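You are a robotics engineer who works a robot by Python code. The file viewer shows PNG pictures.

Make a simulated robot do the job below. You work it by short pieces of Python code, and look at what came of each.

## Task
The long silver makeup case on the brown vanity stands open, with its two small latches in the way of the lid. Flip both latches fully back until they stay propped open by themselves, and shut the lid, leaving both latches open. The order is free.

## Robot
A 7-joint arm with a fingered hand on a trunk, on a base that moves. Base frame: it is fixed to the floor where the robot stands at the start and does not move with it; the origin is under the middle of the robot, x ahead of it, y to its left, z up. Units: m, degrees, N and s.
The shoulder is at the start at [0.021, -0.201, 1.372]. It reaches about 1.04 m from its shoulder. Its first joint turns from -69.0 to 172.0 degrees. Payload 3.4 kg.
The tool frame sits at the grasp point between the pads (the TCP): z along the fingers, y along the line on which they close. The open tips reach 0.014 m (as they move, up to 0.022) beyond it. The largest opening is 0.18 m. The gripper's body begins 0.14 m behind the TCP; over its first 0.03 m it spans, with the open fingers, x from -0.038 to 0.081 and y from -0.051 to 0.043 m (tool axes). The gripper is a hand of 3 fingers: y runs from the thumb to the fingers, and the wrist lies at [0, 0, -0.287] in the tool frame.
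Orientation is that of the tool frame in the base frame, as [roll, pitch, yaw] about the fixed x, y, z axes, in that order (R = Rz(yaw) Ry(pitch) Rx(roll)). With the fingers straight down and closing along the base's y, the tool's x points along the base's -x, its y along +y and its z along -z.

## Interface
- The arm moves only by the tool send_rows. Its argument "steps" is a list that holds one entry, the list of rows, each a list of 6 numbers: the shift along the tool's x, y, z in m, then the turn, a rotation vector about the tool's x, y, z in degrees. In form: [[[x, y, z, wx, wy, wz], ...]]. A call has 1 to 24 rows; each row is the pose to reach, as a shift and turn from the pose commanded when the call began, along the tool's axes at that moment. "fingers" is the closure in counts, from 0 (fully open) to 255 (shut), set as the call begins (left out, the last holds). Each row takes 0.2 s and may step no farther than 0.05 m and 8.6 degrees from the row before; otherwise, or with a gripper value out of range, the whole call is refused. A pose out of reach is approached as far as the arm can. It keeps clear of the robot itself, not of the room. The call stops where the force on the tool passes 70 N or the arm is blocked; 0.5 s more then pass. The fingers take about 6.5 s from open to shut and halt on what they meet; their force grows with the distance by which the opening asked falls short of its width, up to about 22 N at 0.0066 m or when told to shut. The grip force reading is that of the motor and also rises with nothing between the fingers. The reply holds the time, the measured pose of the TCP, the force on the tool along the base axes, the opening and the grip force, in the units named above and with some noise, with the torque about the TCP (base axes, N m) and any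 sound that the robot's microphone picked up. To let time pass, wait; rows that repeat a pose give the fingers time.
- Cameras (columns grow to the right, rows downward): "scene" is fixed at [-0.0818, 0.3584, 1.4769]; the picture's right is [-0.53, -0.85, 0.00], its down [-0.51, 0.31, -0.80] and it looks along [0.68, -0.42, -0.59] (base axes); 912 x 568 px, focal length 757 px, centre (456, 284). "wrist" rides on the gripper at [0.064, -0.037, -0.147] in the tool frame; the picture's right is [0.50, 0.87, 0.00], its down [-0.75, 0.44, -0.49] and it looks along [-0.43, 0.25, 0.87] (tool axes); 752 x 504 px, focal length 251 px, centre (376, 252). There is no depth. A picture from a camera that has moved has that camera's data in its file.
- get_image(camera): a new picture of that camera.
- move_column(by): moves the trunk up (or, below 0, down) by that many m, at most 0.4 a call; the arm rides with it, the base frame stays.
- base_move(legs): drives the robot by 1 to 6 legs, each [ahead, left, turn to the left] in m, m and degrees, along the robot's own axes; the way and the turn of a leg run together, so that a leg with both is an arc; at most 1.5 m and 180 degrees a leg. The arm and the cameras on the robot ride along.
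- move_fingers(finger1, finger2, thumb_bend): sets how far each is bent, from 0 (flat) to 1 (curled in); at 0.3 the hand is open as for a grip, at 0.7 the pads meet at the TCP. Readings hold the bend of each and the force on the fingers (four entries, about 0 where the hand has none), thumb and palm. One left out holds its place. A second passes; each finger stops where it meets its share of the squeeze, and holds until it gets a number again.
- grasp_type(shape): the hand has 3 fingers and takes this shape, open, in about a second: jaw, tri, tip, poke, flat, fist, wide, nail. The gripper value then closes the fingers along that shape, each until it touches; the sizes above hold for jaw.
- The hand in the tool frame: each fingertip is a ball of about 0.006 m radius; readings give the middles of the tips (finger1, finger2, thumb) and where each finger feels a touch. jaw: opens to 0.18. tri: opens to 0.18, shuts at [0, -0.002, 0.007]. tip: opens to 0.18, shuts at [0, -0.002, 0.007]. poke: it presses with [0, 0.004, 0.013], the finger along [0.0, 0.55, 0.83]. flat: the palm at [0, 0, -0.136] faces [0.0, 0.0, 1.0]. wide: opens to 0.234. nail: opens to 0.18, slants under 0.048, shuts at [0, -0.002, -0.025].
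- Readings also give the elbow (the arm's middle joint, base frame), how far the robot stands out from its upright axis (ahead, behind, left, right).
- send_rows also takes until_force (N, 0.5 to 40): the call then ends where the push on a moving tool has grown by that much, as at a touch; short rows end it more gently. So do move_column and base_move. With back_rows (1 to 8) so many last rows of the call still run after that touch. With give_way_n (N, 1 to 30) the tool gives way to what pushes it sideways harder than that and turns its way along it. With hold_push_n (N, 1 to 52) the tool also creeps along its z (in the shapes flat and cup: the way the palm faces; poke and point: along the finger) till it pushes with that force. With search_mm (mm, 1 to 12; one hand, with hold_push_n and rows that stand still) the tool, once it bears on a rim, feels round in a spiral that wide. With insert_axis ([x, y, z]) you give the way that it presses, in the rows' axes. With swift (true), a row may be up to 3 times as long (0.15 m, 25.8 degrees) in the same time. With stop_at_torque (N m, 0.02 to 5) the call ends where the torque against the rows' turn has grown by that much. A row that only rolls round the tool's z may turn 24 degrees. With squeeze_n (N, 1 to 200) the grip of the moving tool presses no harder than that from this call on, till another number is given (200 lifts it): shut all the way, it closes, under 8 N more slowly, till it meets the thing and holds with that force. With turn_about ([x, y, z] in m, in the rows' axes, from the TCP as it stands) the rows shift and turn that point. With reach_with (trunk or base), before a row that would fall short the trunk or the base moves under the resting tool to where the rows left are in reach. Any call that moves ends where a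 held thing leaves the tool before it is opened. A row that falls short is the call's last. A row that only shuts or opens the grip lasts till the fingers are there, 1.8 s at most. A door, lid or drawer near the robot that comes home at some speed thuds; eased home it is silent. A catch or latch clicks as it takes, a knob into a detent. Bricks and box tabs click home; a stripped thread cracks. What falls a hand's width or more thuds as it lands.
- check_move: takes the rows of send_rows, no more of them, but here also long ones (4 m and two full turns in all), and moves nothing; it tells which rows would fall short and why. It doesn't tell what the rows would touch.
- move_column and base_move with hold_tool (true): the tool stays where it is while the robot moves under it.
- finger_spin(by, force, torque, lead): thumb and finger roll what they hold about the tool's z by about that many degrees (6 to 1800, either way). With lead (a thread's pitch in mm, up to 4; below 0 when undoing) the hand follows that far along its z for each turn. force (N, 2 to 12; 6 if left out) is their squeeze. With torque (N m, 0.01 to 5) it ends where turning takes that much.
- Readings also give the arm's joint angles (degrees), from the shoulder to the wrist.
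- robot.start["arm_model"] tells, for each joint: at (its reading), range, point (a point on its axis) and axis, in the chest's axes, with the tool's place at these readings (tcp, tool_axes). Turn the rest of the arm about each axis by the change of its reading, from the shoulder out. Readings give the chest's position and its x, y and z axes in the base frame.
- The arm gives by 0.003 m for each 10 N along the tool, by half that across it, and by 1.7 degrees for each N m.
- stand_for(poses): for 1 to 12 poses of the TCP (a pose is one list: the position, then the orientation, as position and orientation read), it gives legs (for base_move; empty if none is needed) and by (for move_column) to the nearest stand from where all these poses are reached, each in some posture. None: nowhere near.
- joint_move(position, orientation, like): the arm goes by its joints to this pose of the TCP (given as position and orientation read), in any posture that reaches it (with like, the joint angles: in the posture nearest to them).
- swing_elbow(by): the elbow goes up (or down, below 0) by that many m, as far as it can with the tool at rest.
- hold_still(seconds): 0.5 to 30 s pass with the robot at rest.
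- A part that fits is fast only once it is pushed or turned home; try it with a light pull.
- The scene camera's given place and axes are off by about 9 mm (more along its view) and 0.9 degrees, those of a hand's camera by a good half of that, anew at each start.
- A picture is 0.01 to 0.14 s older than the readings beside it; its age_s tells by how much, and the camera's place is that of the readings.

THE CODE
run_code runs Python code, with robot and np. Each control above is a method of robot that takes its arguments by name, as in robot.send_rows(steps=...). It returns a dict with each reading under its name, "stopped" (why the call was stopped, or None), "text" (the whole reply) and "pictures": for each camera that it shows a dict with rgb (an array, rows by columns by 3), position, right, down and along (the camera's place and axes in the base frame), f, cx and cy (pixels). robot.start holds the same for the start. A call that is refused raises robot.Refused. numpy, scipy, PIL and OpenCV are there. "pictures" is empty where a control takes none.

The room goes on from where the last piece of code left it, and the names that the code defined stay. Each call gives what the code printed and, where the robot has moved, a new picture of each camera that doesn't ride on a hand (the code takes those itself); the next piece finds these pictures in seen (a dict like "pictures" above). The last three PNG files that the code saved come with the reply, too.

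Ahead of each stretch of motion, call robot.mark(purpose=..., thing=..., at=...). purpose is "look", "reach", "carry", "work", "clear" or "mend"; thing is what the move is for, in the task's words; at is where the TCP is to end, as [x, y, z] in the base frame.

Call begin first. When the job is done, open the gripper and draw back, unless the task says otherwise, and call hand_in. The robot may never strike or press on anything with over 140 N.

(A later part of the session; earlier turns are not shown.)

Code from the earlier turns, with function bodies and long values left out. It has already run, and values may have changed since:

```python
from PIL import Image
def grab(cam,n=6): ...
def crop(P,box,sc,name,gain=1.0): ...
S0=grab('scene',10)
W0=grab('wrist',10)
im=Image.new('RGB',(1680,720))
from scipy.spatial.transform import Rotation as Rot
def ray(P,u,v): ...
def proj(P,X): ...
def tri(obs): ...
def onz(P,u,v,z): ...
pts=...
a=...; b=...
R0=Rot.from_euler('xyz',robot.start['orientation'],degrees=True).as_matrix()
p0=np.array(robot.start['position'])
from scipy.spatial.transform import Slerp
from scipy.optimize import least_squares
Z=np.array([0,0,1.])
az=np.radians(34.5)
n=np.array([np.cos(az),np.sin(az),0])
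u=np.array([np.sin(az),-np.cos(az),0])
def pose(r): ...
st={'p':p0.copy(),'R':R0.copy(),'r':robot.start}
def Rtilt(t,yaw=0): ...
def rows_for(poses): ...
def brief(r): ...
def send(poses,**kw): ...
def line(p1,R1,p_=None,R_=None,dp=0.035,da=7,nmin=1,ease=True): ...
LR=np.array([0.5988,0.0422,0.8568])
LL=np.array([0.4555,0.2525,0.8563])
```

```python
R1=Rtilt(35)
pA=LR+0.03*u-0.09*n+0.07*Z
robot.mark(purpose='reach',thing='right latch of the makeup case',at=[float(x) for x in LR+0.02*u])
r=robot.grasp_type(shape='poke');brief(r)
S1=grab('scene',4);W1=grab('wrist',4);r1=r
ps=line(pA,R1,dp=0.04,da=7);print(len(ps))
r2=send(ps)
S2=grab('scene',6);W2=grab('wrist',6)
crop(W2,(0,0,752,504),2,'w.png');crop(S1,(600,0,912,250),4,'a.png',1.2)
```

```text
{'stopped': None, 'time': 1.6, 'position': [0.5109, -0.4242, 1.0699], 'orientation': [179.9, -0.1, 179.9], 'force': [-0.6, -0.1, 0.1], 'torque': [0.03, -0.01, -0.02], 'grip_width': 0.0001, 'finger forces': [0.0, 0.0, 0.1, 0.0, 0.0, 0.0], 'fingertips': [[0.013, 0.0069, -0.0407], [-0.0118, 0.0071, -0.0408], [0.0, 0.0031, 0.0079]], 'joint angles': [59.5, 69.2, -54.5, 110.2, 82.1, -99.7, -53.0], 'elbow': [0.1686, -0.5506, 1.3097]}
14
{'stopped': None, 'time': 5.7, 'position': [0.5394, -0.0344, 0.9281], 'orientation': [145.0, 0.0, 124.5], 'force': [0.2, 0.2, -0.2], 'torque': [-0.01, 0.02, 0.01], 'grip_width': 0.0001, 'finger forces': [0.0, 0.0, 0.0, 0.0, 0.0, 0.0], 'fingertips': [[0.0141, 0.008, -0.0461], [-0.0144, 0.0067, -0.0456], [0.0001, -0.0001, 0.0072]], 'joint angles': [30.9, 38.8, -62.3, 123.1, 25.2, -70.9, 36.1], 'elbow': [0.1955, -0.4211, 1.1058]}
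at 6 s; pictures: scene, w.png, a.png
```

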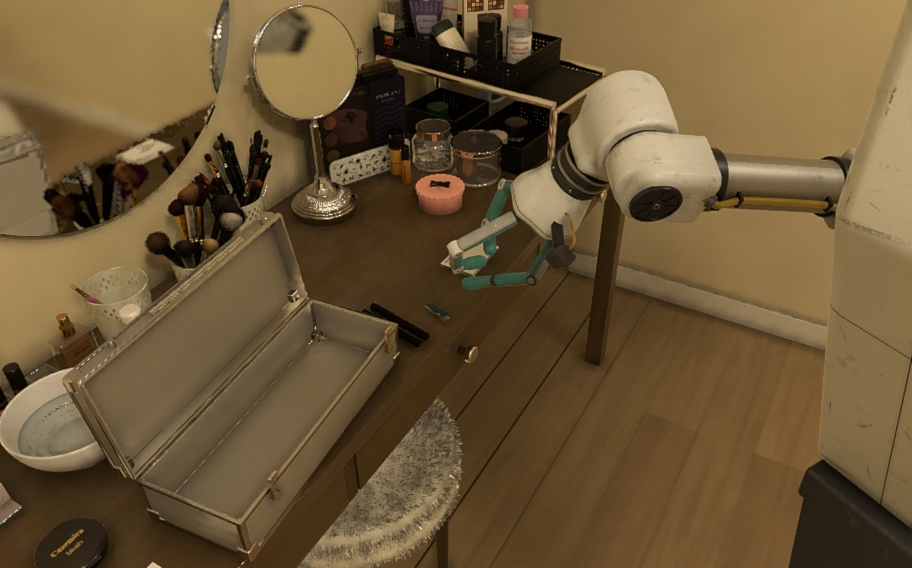

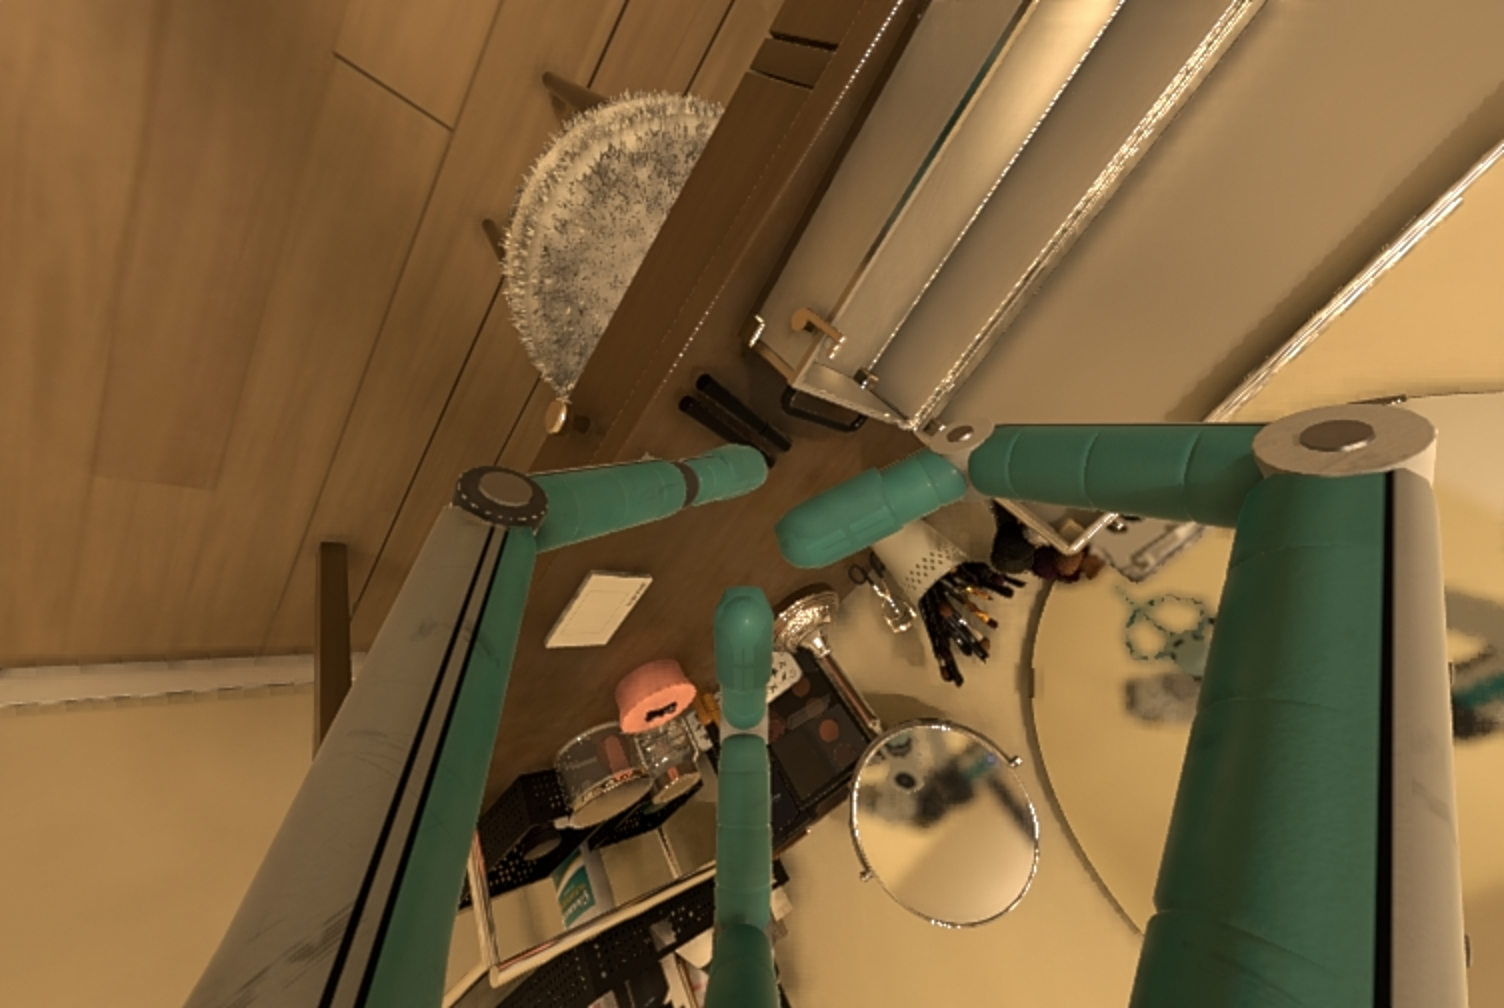

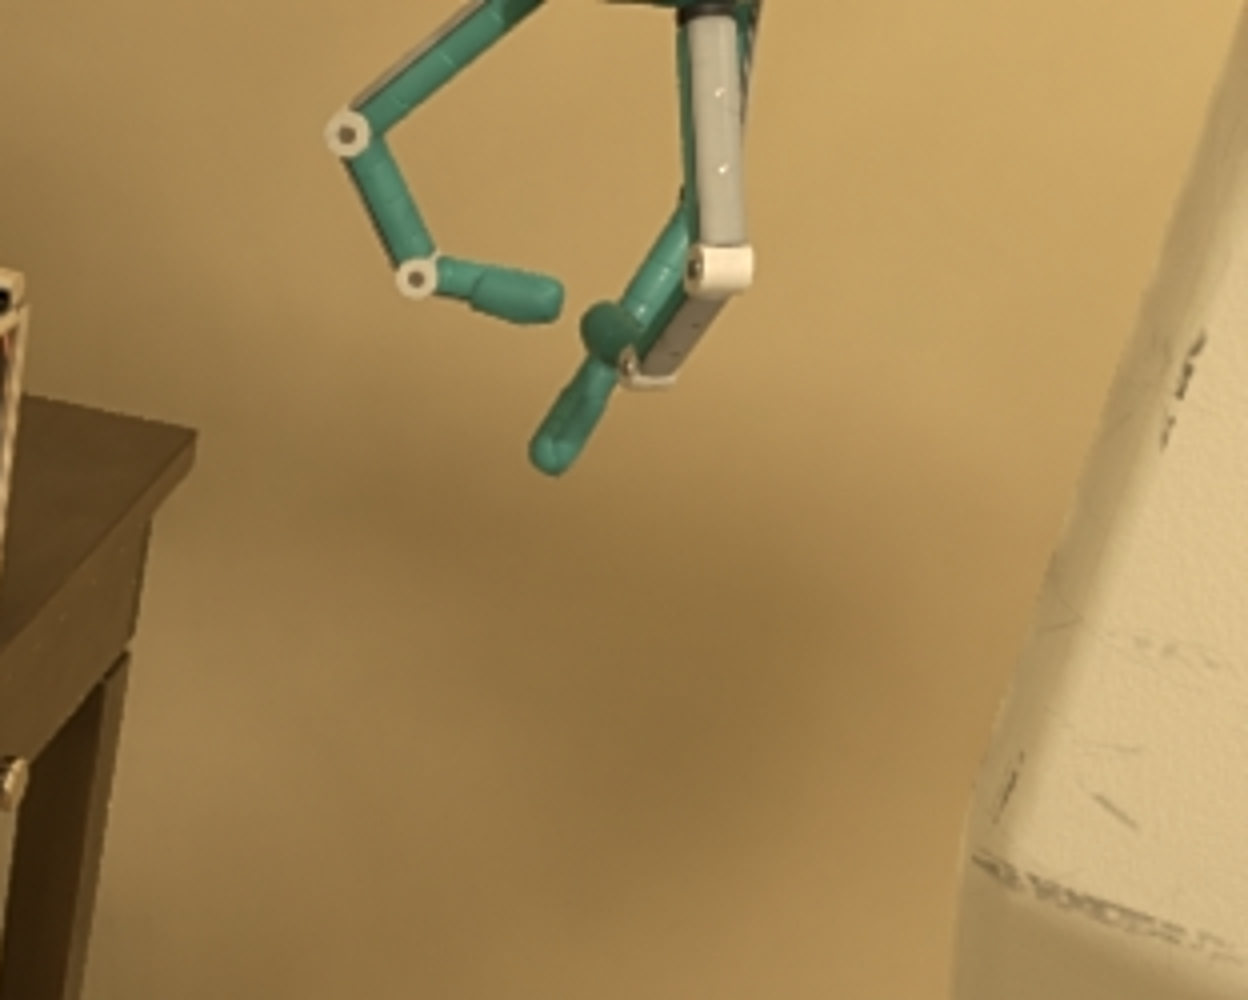

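```python
from PIL import ImageDraw
def gcrop(P,box,sc,name=None,gain=1.2,step=10,marks=()):
    im=crop(P,box,sc,None,gain);d=ImageDraw.Draw(im)
    for x in range((box[0]//step+1)*step,box[2],step):
        X=(x-box[0])*sc;d.line([(X,0),(X,8)],fill=(255,255,0));d.text((X+2,8),str(x),fill=(255,255,0))
    for y in range((box[1]//step+1)*step,box[3],step):
        Y=(y-box[1])*sc;d.line([(0,Y),(8,Y)],fill=(255,255,0));d.text((10,Y-4),str(y),fill=(255,255,0))
    for m in marks:
        X=(m[0]-box[0])*sc;Y=(m[1]-box[1])*sc;d.ellipse([X-3,Y-3,X+3,Y+3],outline=(255,0,0),fill=(255,0,0))
    if name: im.save(name)
    return im
print(r2['text'])
gcrop(W2,(350,140,480,250),12,'a.png')
gcrop(S2,(360,225,510,375),10,'b.png',1.5)
gcrop(W2,(260,190,420,380),8,'c.png',1.2)
```

```text
time: 5.7
position: [0.5394, -0.0344, 0.9281]
orientation: [145.0, 0.0, 124.5]
force: [0.2, 0.2, -0.2]
torque: [-0.01, 0.02, 0.01]
grip_width: 0.0001
grasp_force: 0.1
shape: poke
bend: [0.74, 0.74, 0.7]
finger forces: [0.0, 0.0, 0.0, 0.0, 0.0, 0.0]
fingertips: [[0.0141, 0.008, -0.0461], [-0.0144, 0.0067, -0.0456], [0.0001, -0.0001, 0.0072]]
joint angles: [30.9, 38.8, -62.3, 123.1, 25.2, -70.9, 36.1]
elbow: [0.1955, -0.4211, 1.1058]
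joints allow a turn about the tool's z of: [180.0, -270.0]
trunk travel left (down, up): [-0.478, 0.064]
robot x, y, heading: [-0.0037, -0.001, 0.0]
stands out: [0.58, 0.274, 0.254, 0.504]
chest position: [0.0041, -0.0057, 1.3718]
chest axes: [[1.0, 0.0001, -0.0043], [0.0, 1.0, 0.0037], [0.0043, -0.0037, 1.0]]
at 6 s; pictures: a.png, b.png, c.png
```

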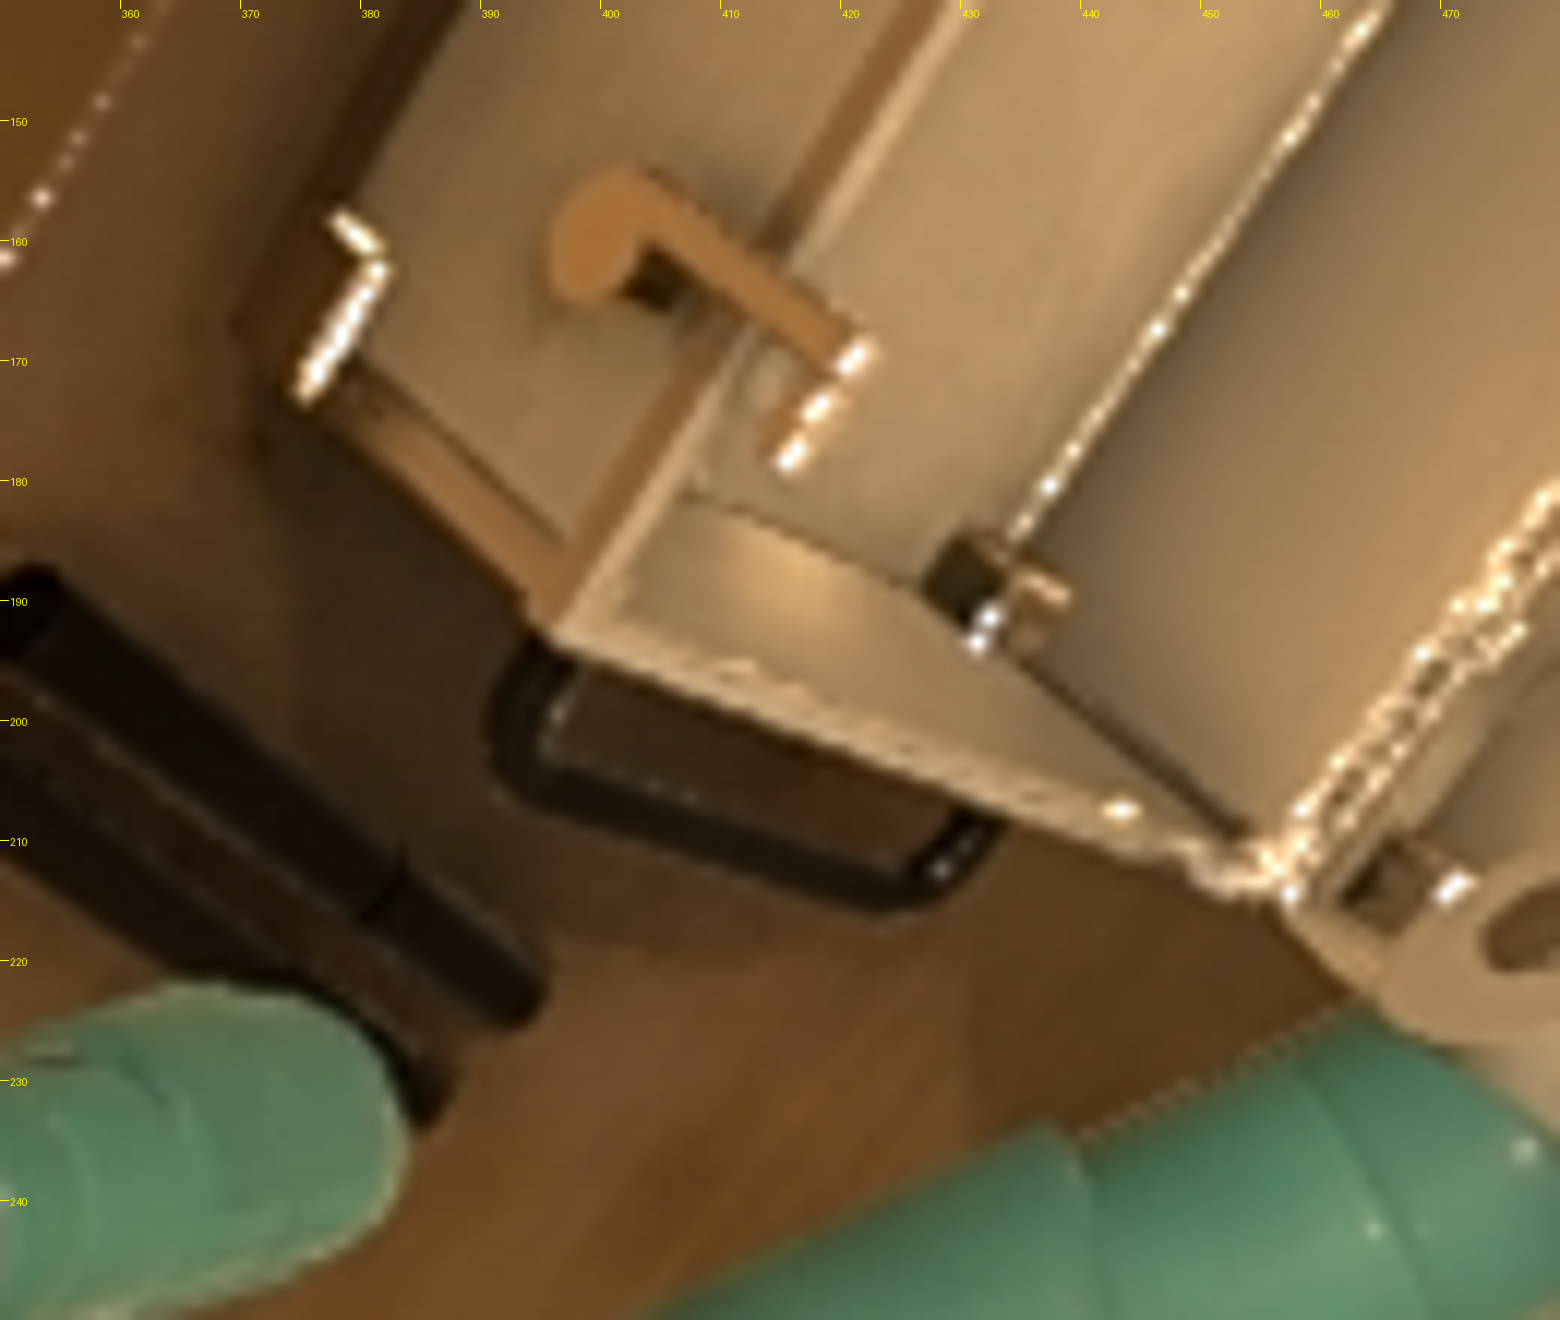

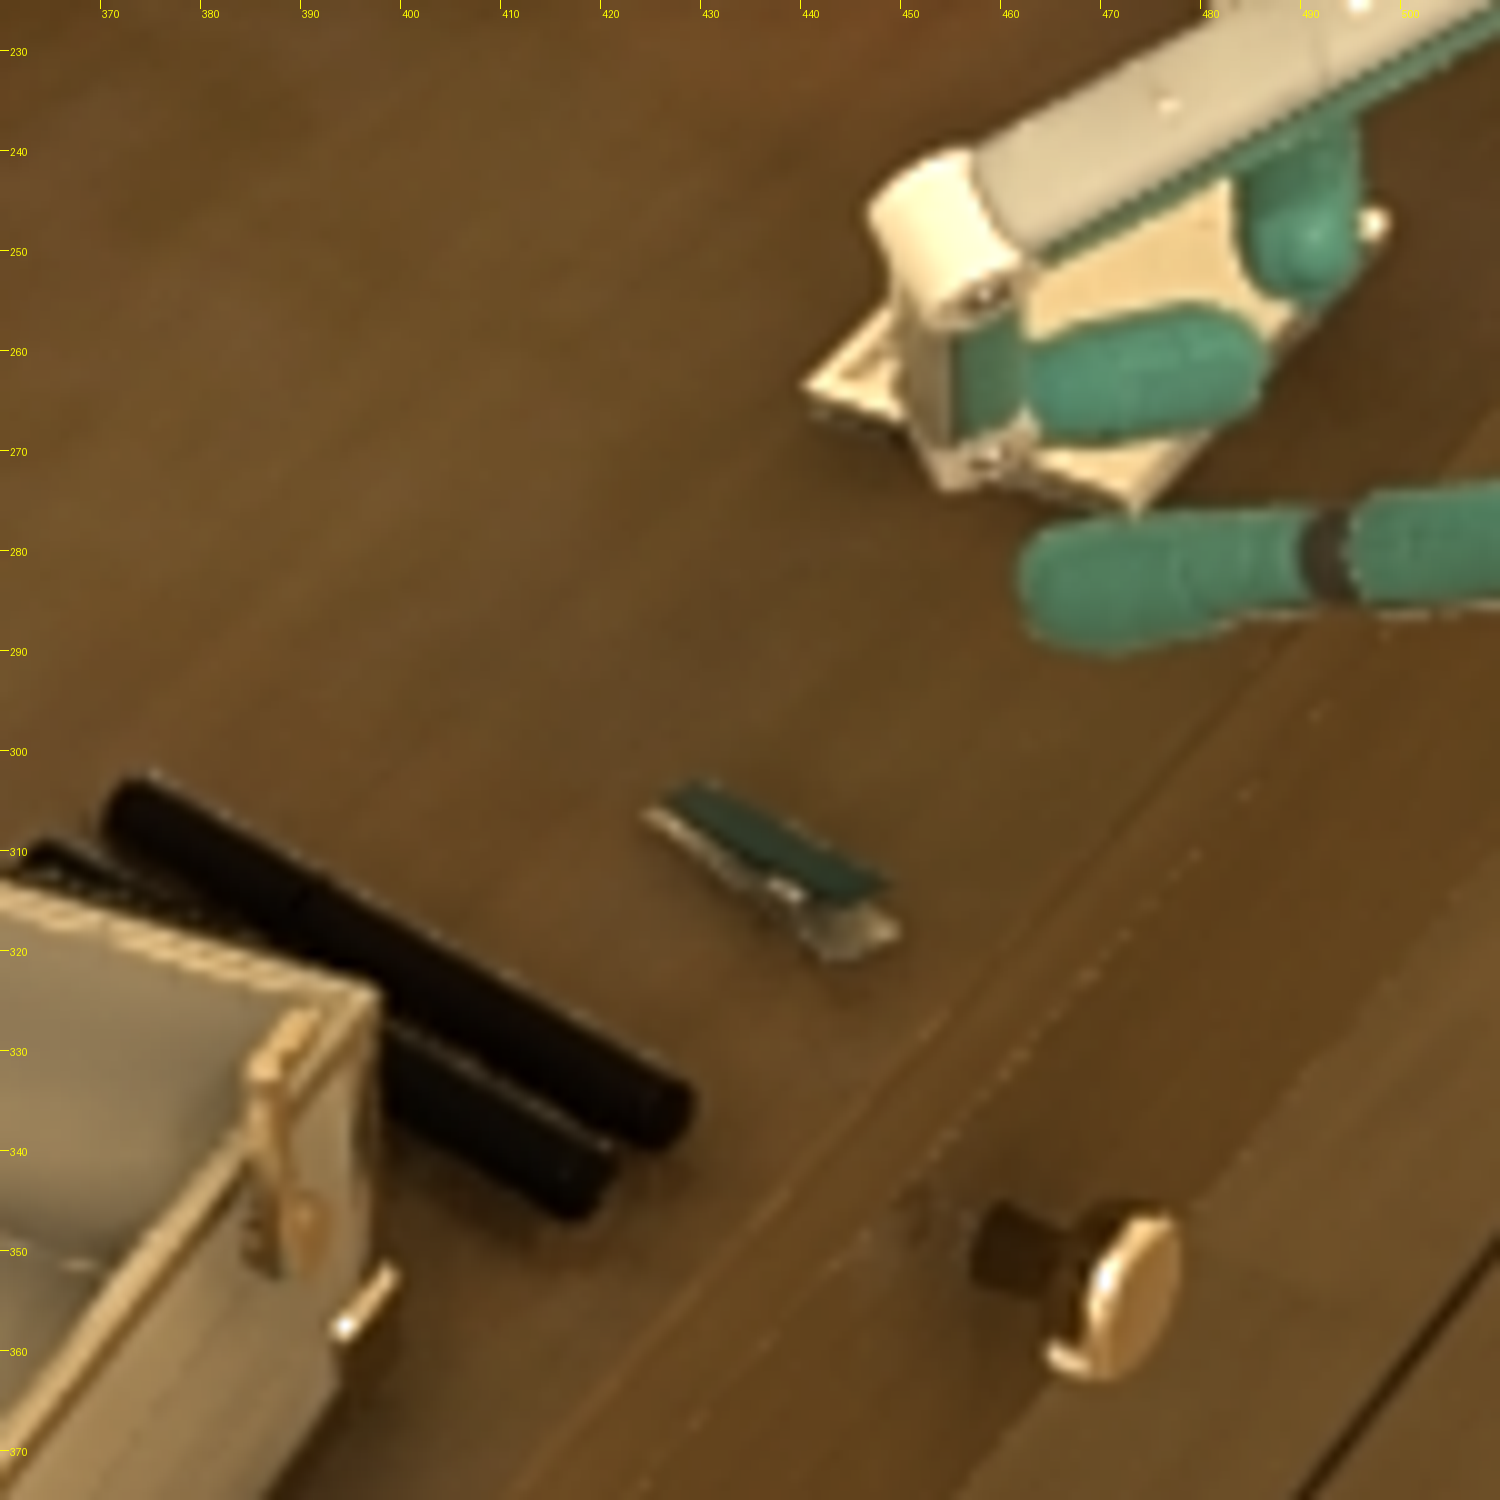

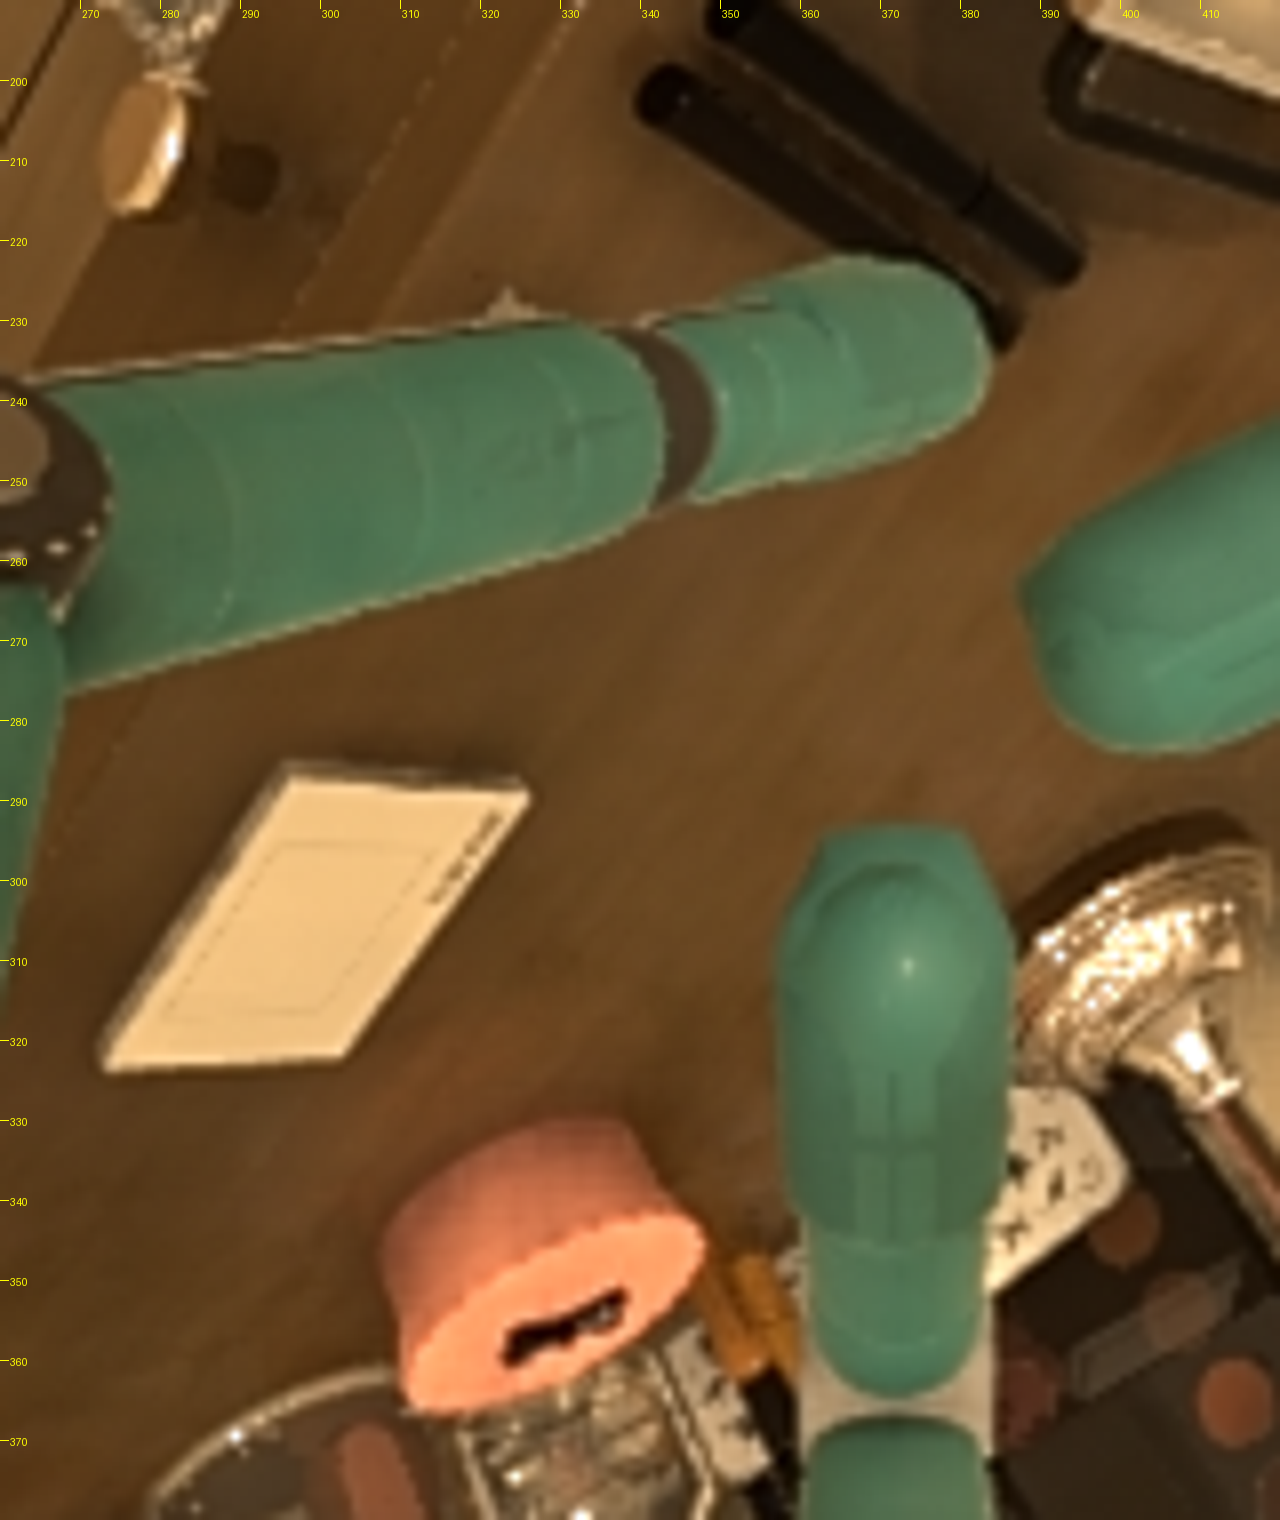

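```python
def corr(P,x):
    C=np.stack([P['right'],P['down'],P['along']],1)
    C2=C@Rot.from_rotvec(x[3:6],degrees=True).as_matrix()
    Q=dict(P);Q['position']=np.array(P['position'])+C@x[:3];Q['right'],Q['down'],Q['along']=C2.T
    return Q
def tipw(r,i=2):
    p,R=pose(r);return p+R@np.array(r['fingertips'][i])
cams={'S':S0,'W0':W0,'W1':W1,'W2':W2}
obs={k:{'S':a,'W0':b} for k,(a,b) in pts.items()}
obs['knob1']['S']=(474,354.8);obs['knob1'].pop('W0')
for k,v in {'FR':(395.8,193.2),'LR':(418.6,173.6),'BR':(455.5,214.5),'pivR':(399.9,159.8),'knob1':(276.5,208),'card1':(295.8,286.7),'card2':(272.5,324),'card3':(303,322),'card4':(326.5,289),'bow':(330.5,356)}.items(): obs[k]['W2']=v
obs['capR']={'S':(396.5,355),'W2':(378.2,167.8),'W0':(525.2,312.4)}
obs['lidR']={'S':(281,213),'W2':(534.5,278)}
known=[('S',tipw(robot.start,0),(765.5,146.5)),('S',tipw(robot.start,1),(664.8,97.3)),('S',tipw(robot.start,2),(790,95.2)),('S',tipw(r1),(738.2,113)),('S',tipw(r2),(467.8,283.3)),
('S',tipw(r2,0),(480.5,261.5)),('S',tipw(r2,1),(489.8,249.5)),
('W2',tipw(r2),(373.5,234.5)),('W2',tipw(r2,0),(404,267)),('W2',tipw(r2,1),(371.8,305)),
('W0',tipw(robot.start,1),(374,342))]
def BA(verbose=True):
    keys=[k for k in obs if len(obs[k])>1]
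    X0=[tri([(cams[c],uv) for c,uv in obs[k].items()])[0] for k in keys]
    def cc(x): return {c:corr(P,x[:6] if c=='S' else x[6:12]) for c,P in cams.items()}
    def f(x):
        C=cc(x);res=[x[:3]/np.array([.006,.006,.012]),x[3:6]/0.6,x[6:9]/0.004,x[9:12]/0.4]
        for i,k in enumerate(keys):
            for c,uv in obs[k].items(): res.append((proj(C[c],x[12+3*i:15+3*i])-uv)/0.7)
        for c,X,uv in known: res.append((proj(C[c],X)-uv)/(1.0 if c=='S' else 2.0))
        return np.concatenate(res)
    s=least_squares(f,np.concatenate([np.zeros(12),np.ravel(X0)]),loss='soft_l1',x_scale='jac')
    x=s.x;C=cc(x);X={k:x[12+3*i:15+3*i] for i,k in enumerate(keys)}
    print(x[:6],x[6:12])
    if verbose:
        for k in keys: print(k,X[k],{c:np.round(proj(C[c],X[k])-uv,1).tolist() for c,uv in obs[k].items()})
        for c,Xk,uv in known: print(c,np.round(proj(C[c],Xk)-uv,1))
    return x[:6],x[6:12],X
xs,xw,X=BA()
gcrop(W1,(490,280,752,460),6,'a.png')
```

```text
[ 0.0031 -0.0011  0.0025 -0.6219 -0.7535  0.0611] [ 0.0013  0.0023  0.0081  0.8588  0.0191 -0.284 ]
FR [0.6244 0.0261 0.8238] {'S': [-0.2, -0.0], 'W0': [0.2, 0.5], 'W2': [-0.5, -0.0]}
FL [0.4289 0.3057 0.8248] {'S': [0.0, 0.0], 'W0': [-0.0, 0.0]}
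LL [0.4559 0.2598 0.8434] {'S': [0.0, 0.0], 'W0': [-0.0, 0.1]}
LR [0.6011 0.0504 0.8425] {'S': [0.1, 0.2], 'W0': [0.0, 0.1], 'W2': [0.0, 0.1]}
BL [0.5393 0.3834 0.8285] {'S': [-0.2, -0.3], 'W0': [0.1, -2.0]}
BR [0.7373 0.1067 0.8248] {'S': [-0.0, 0.3], 'W0': [0.0, -0.4], 'W2': [0.2, 0.5]}
lidL [0.5627 0.3972 0.9573] {'S': [-0.0, -0.1], 'W0': [0.0, -0.1]}
pivL [0.4555 0.2587 0.8082] {'S': [0.1, 0.1], 'W0': [-0.0, 0.3]}
pivR [0.601  0.0494 0.8088] {'S': [0.2, 0.4], 'W0': [0.0, -0.0], 'W2': [0.2, 0.2]}
knob1 [ 0.6499 -0.1118  0.6826] {'S': [0.2, 0.1], 'W2': [0.2, 0.1]}
knob2 [ 0.92   -0.5942  0.6817] {'S': [-0.0, -0.0], 'W0': [0.0, -0.0]}
card1 [ 0.733  -0.1622  0.7628] {'S': [-0.1, -0.2], 'W0': [-0.0, 0.4], 'W2': [-0.4, -0.3]}
card2 [ 0.777  -0.2404  0.7652] {'S': [0.2, 0.0], 'W0': [-0.0, 1.1], 'W2': [-0.2, -0.3]}
card3 [ 0.8299 -0.2117  0.7649] {'S': [-0.8, -0.2], 'W0': [0.2, -0.4], 'W2': [-0.5, 0.2]}
card4 [ 0.7824 -0.1309  0.7675] {'S': [0.1, 0.0], 'W0': [-0.1, -0.2], 'W2': [0.3, 0.0]}
bow [ 0.955  -0.231   0.8011] {'S': [0.0, -0.0], 'W0': [-0.0, -0.3], 'W2': [0.3, 0.1]}
capR [0.6196 0.0332 0.7758] {'S': [0.1, -0.1], 'W2': [0.2, -0.0], 'W0': [-0.1, -0.2]}
lidR [0.7572 0.1188 0.959 ] {'S': [0.0, -0.2], 'W2': [-0.0, -0.2]}
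S [-0.5 -0.6]
S [0.8 0.6]
S [0.1 0.3]
S [-0.8 -0.2]
S [-1.  -0.1]
S [ 0.5 -0. ]
S [1.1 0.1]
W2 [ 0.6 -1. ]
W2 [ 0.3 -0.3]
W2 [-1.6  2.4]
W0 [ 0.3 -2.1]
at 6 s; pictures: a.png
```

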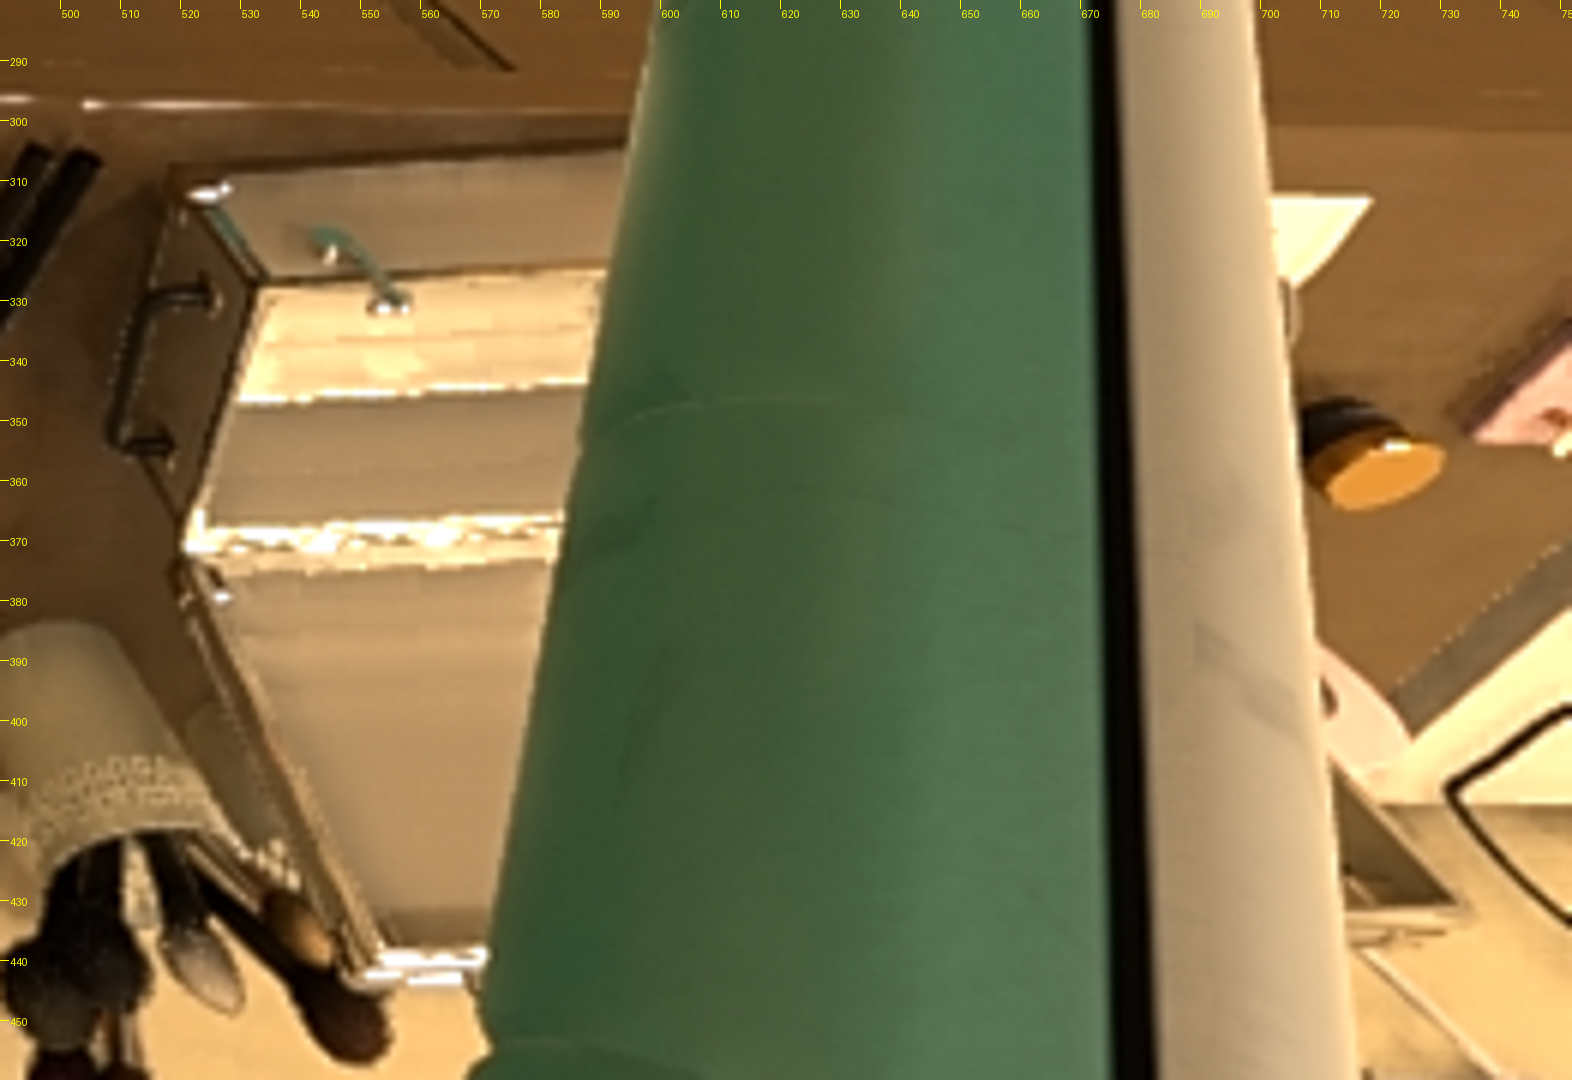

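```python
def setframe():
    global O,u,n,F
    O=X['FR'].copy();d=X['FR']-X['FL'];d[2]=0;u=d/np.linalg.norm(d);n=np.cross(Z,u);F=np.stack([u,n,Z],1)
setframe()
def c2w(c): return O+F@np.array(c)
def w2c(p): return F.T@(np.array(p)-O)
for k in X: print(k,w2c(X[k])*1000)
TIP=np.array([0,0.0,0.0072])
def tippose(c,R): return (c2w(c)-R@TIP,R)
pB=tippose([-0.011,-0.008,0.016],R1)
robot.mark(purpose='reach',thing='right latch of the makeup case',at=[float(x) for x in pB[0]])
r3=send(line(*pB,dp=0.018))
print(w2c(tipw(r3))*1000)
S3=grab('scene',6);W3=grab('wrist',6)
Cs=corr(S3,xs);Cw=corr(W3,xw)
P=[X['FR'],X['LR'],X['pivR'],X['capR'],X['BR'],tipw(r3)]
gcrop(W3,(310,170,440,280),12,'a.png',marks=[proj(Cw,p) for p in P])
gcrop(S3,(360,290,440,370),16,'b.png',1.5,marks=[proj(Cs,p) for p in P])
```

```text
FR [0. 0. 0.]
FL [-341.1761    0.        1.0372]
LL [-288.0974   -4.168    19.6671]
LR [-33.2331  -5.1913  18.7179]
BL [-341.6404  134.9837    4.7849]
BR [ -1.3698 138.6435   0.9954]
lidL [-339.4789  162.0265  133.5824]
pivL [-287.4042   -5.1778  -15.602 ]
pivR [-32.5633  -5.8692 -14.9597]
knob1 [ 127.5926  -58.1132 -141.1751]
knob2 [ 677.6979 -113.2497 -142.0499]
card1 [216.5205 -18.9637 -60.9745]
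card2 [305.8477 -27.7273 -58.5389]
card3 [312.6419  32.1039 -58.8809]
card4 [219.2008  39.4302 -56.2103]
bow [400.0869 123.5643 -22.6234]
capR [ -8.5516   0.1293 -47.9282]
lidR [  0.0984 161.9455 135.2447]
{'stopped': None, 'time': 7.9, 'position': [0.6064, 0.0275, 0.8486], 'orientation': [145.1, 0.1, 124.6], 'force': [-0.9, 0.5, -0.2], 'torque': [-0.02, 0.02, 0.03], 'grip_width': 0.0001, 'finger forces': [0.1, 0.1, 0.0, 0.1, 0.0, 0.0], 'fingertips': [[0.0141, 0.008, -0.0461], [-0.0144, 0.0067, -0.0456], [0.0001, -0.0001, 0.0072]], 'joint angles': [33.4, 25.0, -65.7, 99.8, 22.3, -61.6, 32.1], 'elbow': [0.2314, -0.3357, 1.0782]}
[-11.5322  -9.9456  18.8823]
at 8 s; pictures: scene, a.png, b.png
```

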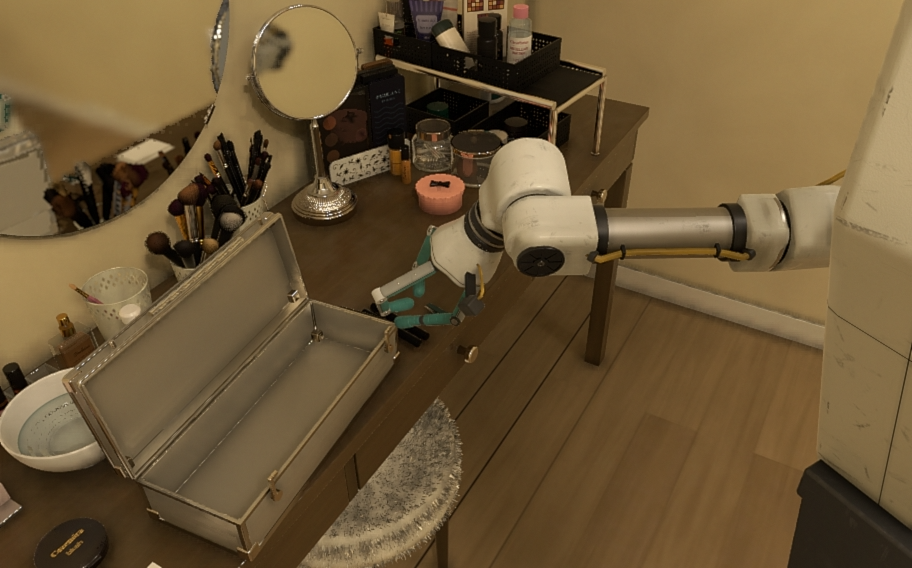

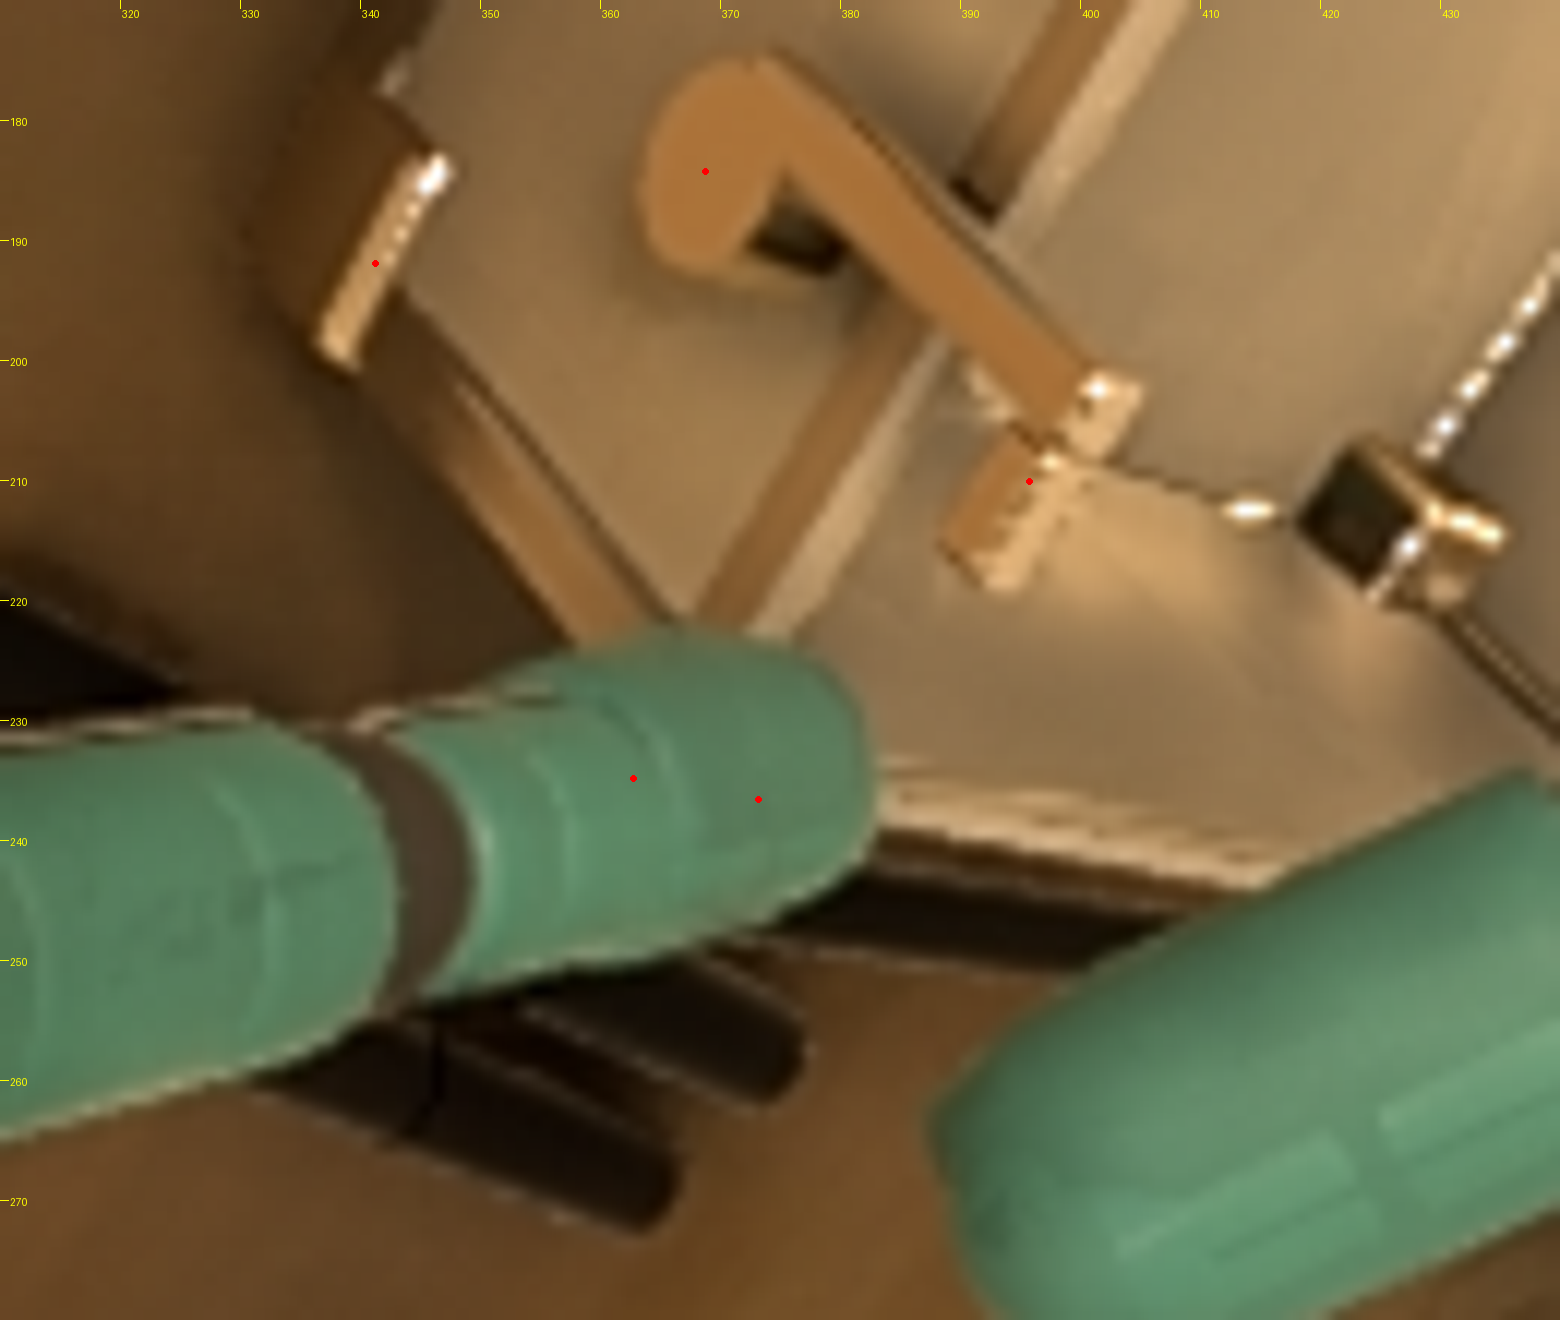

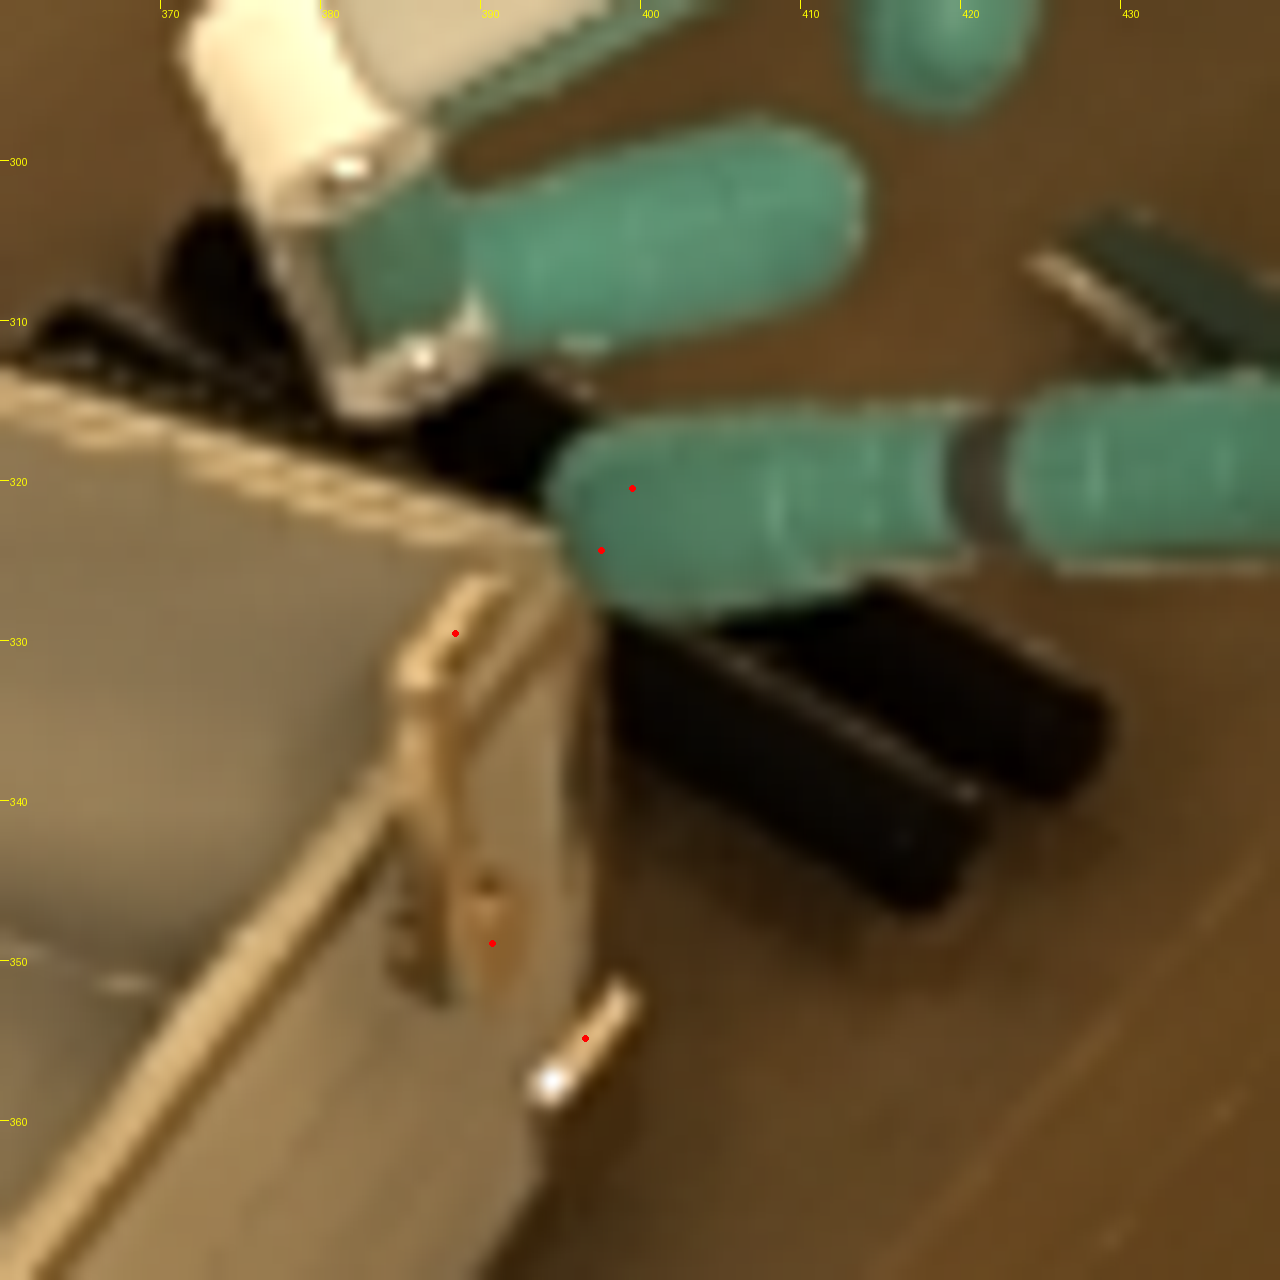

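```python
def Cm(P): return np.stack([P['right'],P['down'],P['along']],1)
CT=R0.T@Cm(W0); cT=R0.T@(W0['position']-p0); print(CT,cT)
ws=[robot.get_image(camera='wrist') for _ in range(5)]
print(ws[0].keys());print([w['pictures']['wrist']['position'] for w in ws])
print(r3['pictures'].keys())
cT=np.array([0.064,-0.037,-0.147])
al=-cT/np.linalg.norm(cT);print(al)
def wpose(P):
    R=Rot.from_matrix(Cm(P)@CT.T).as_matrix();return P['position']-R@cT,R
for Wk,rk in ((W0,robot.start),(W1,r1),(W2,r2),(W3,r3)):
    p,R=wpose(Wk);print(p,rk['position'],R.T@(p-rk['position']),Rot.from_matrix(R).as_euler('xyz',degrees=True))
print(pA,st['p'])
```

```text
[[ 0.5018 -0.7514 -0.4285]
 [ 0.865   0.4365  0.2475]
 [ 0.0011 -0.4949  0.869 ]] [ 0.0658 -0.0385 -0.1479]
dict_keys(['stopped', 'text', 'taken', 'pictures'])
[array([0.4757, 0.017 , 0.9467]), array([0.4757, 0.017 , 0.9467]), array([0.4757, 0.017 , 0.9467]), array([0.4757, 0.017 , 0.9467]), array([0.4757, 0.017 , 0.9467])]
dict_keys([])
[-0.389   0.2249  0.8934]
[ 0.5087 -0.4257  1.0707] [0.5105, -0.4242, 1.0698] [ 0.0018 -0.0015 -0.0009] [180.   -0.1 179.9]
[ 0.5091 -0.4257  1.0707] [0.5109, -0.4242, 1.0699] [ 0.0018 -0.0015 -0.0008] [179.9341  -0.1513 179.9074]
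[ 0.5396 -0.0344  0.9279] [0.5394, -0.0344, 0.9281] [-0.0001  0.      0.0003] [145.1117  -0.1767 124.5407]
[0.6061 0.0292 0.8471] [0.6064, 0.0275, 0.8486] [ 0.0016 -0.0003  0.0017] [145.1517  -0.1285 124.479 ]
[ 0.5416 -0.0335  0.9268] [0.6082 0.0282 0.8457]
at 8 s; pictures: none, as the robot has not moved
```

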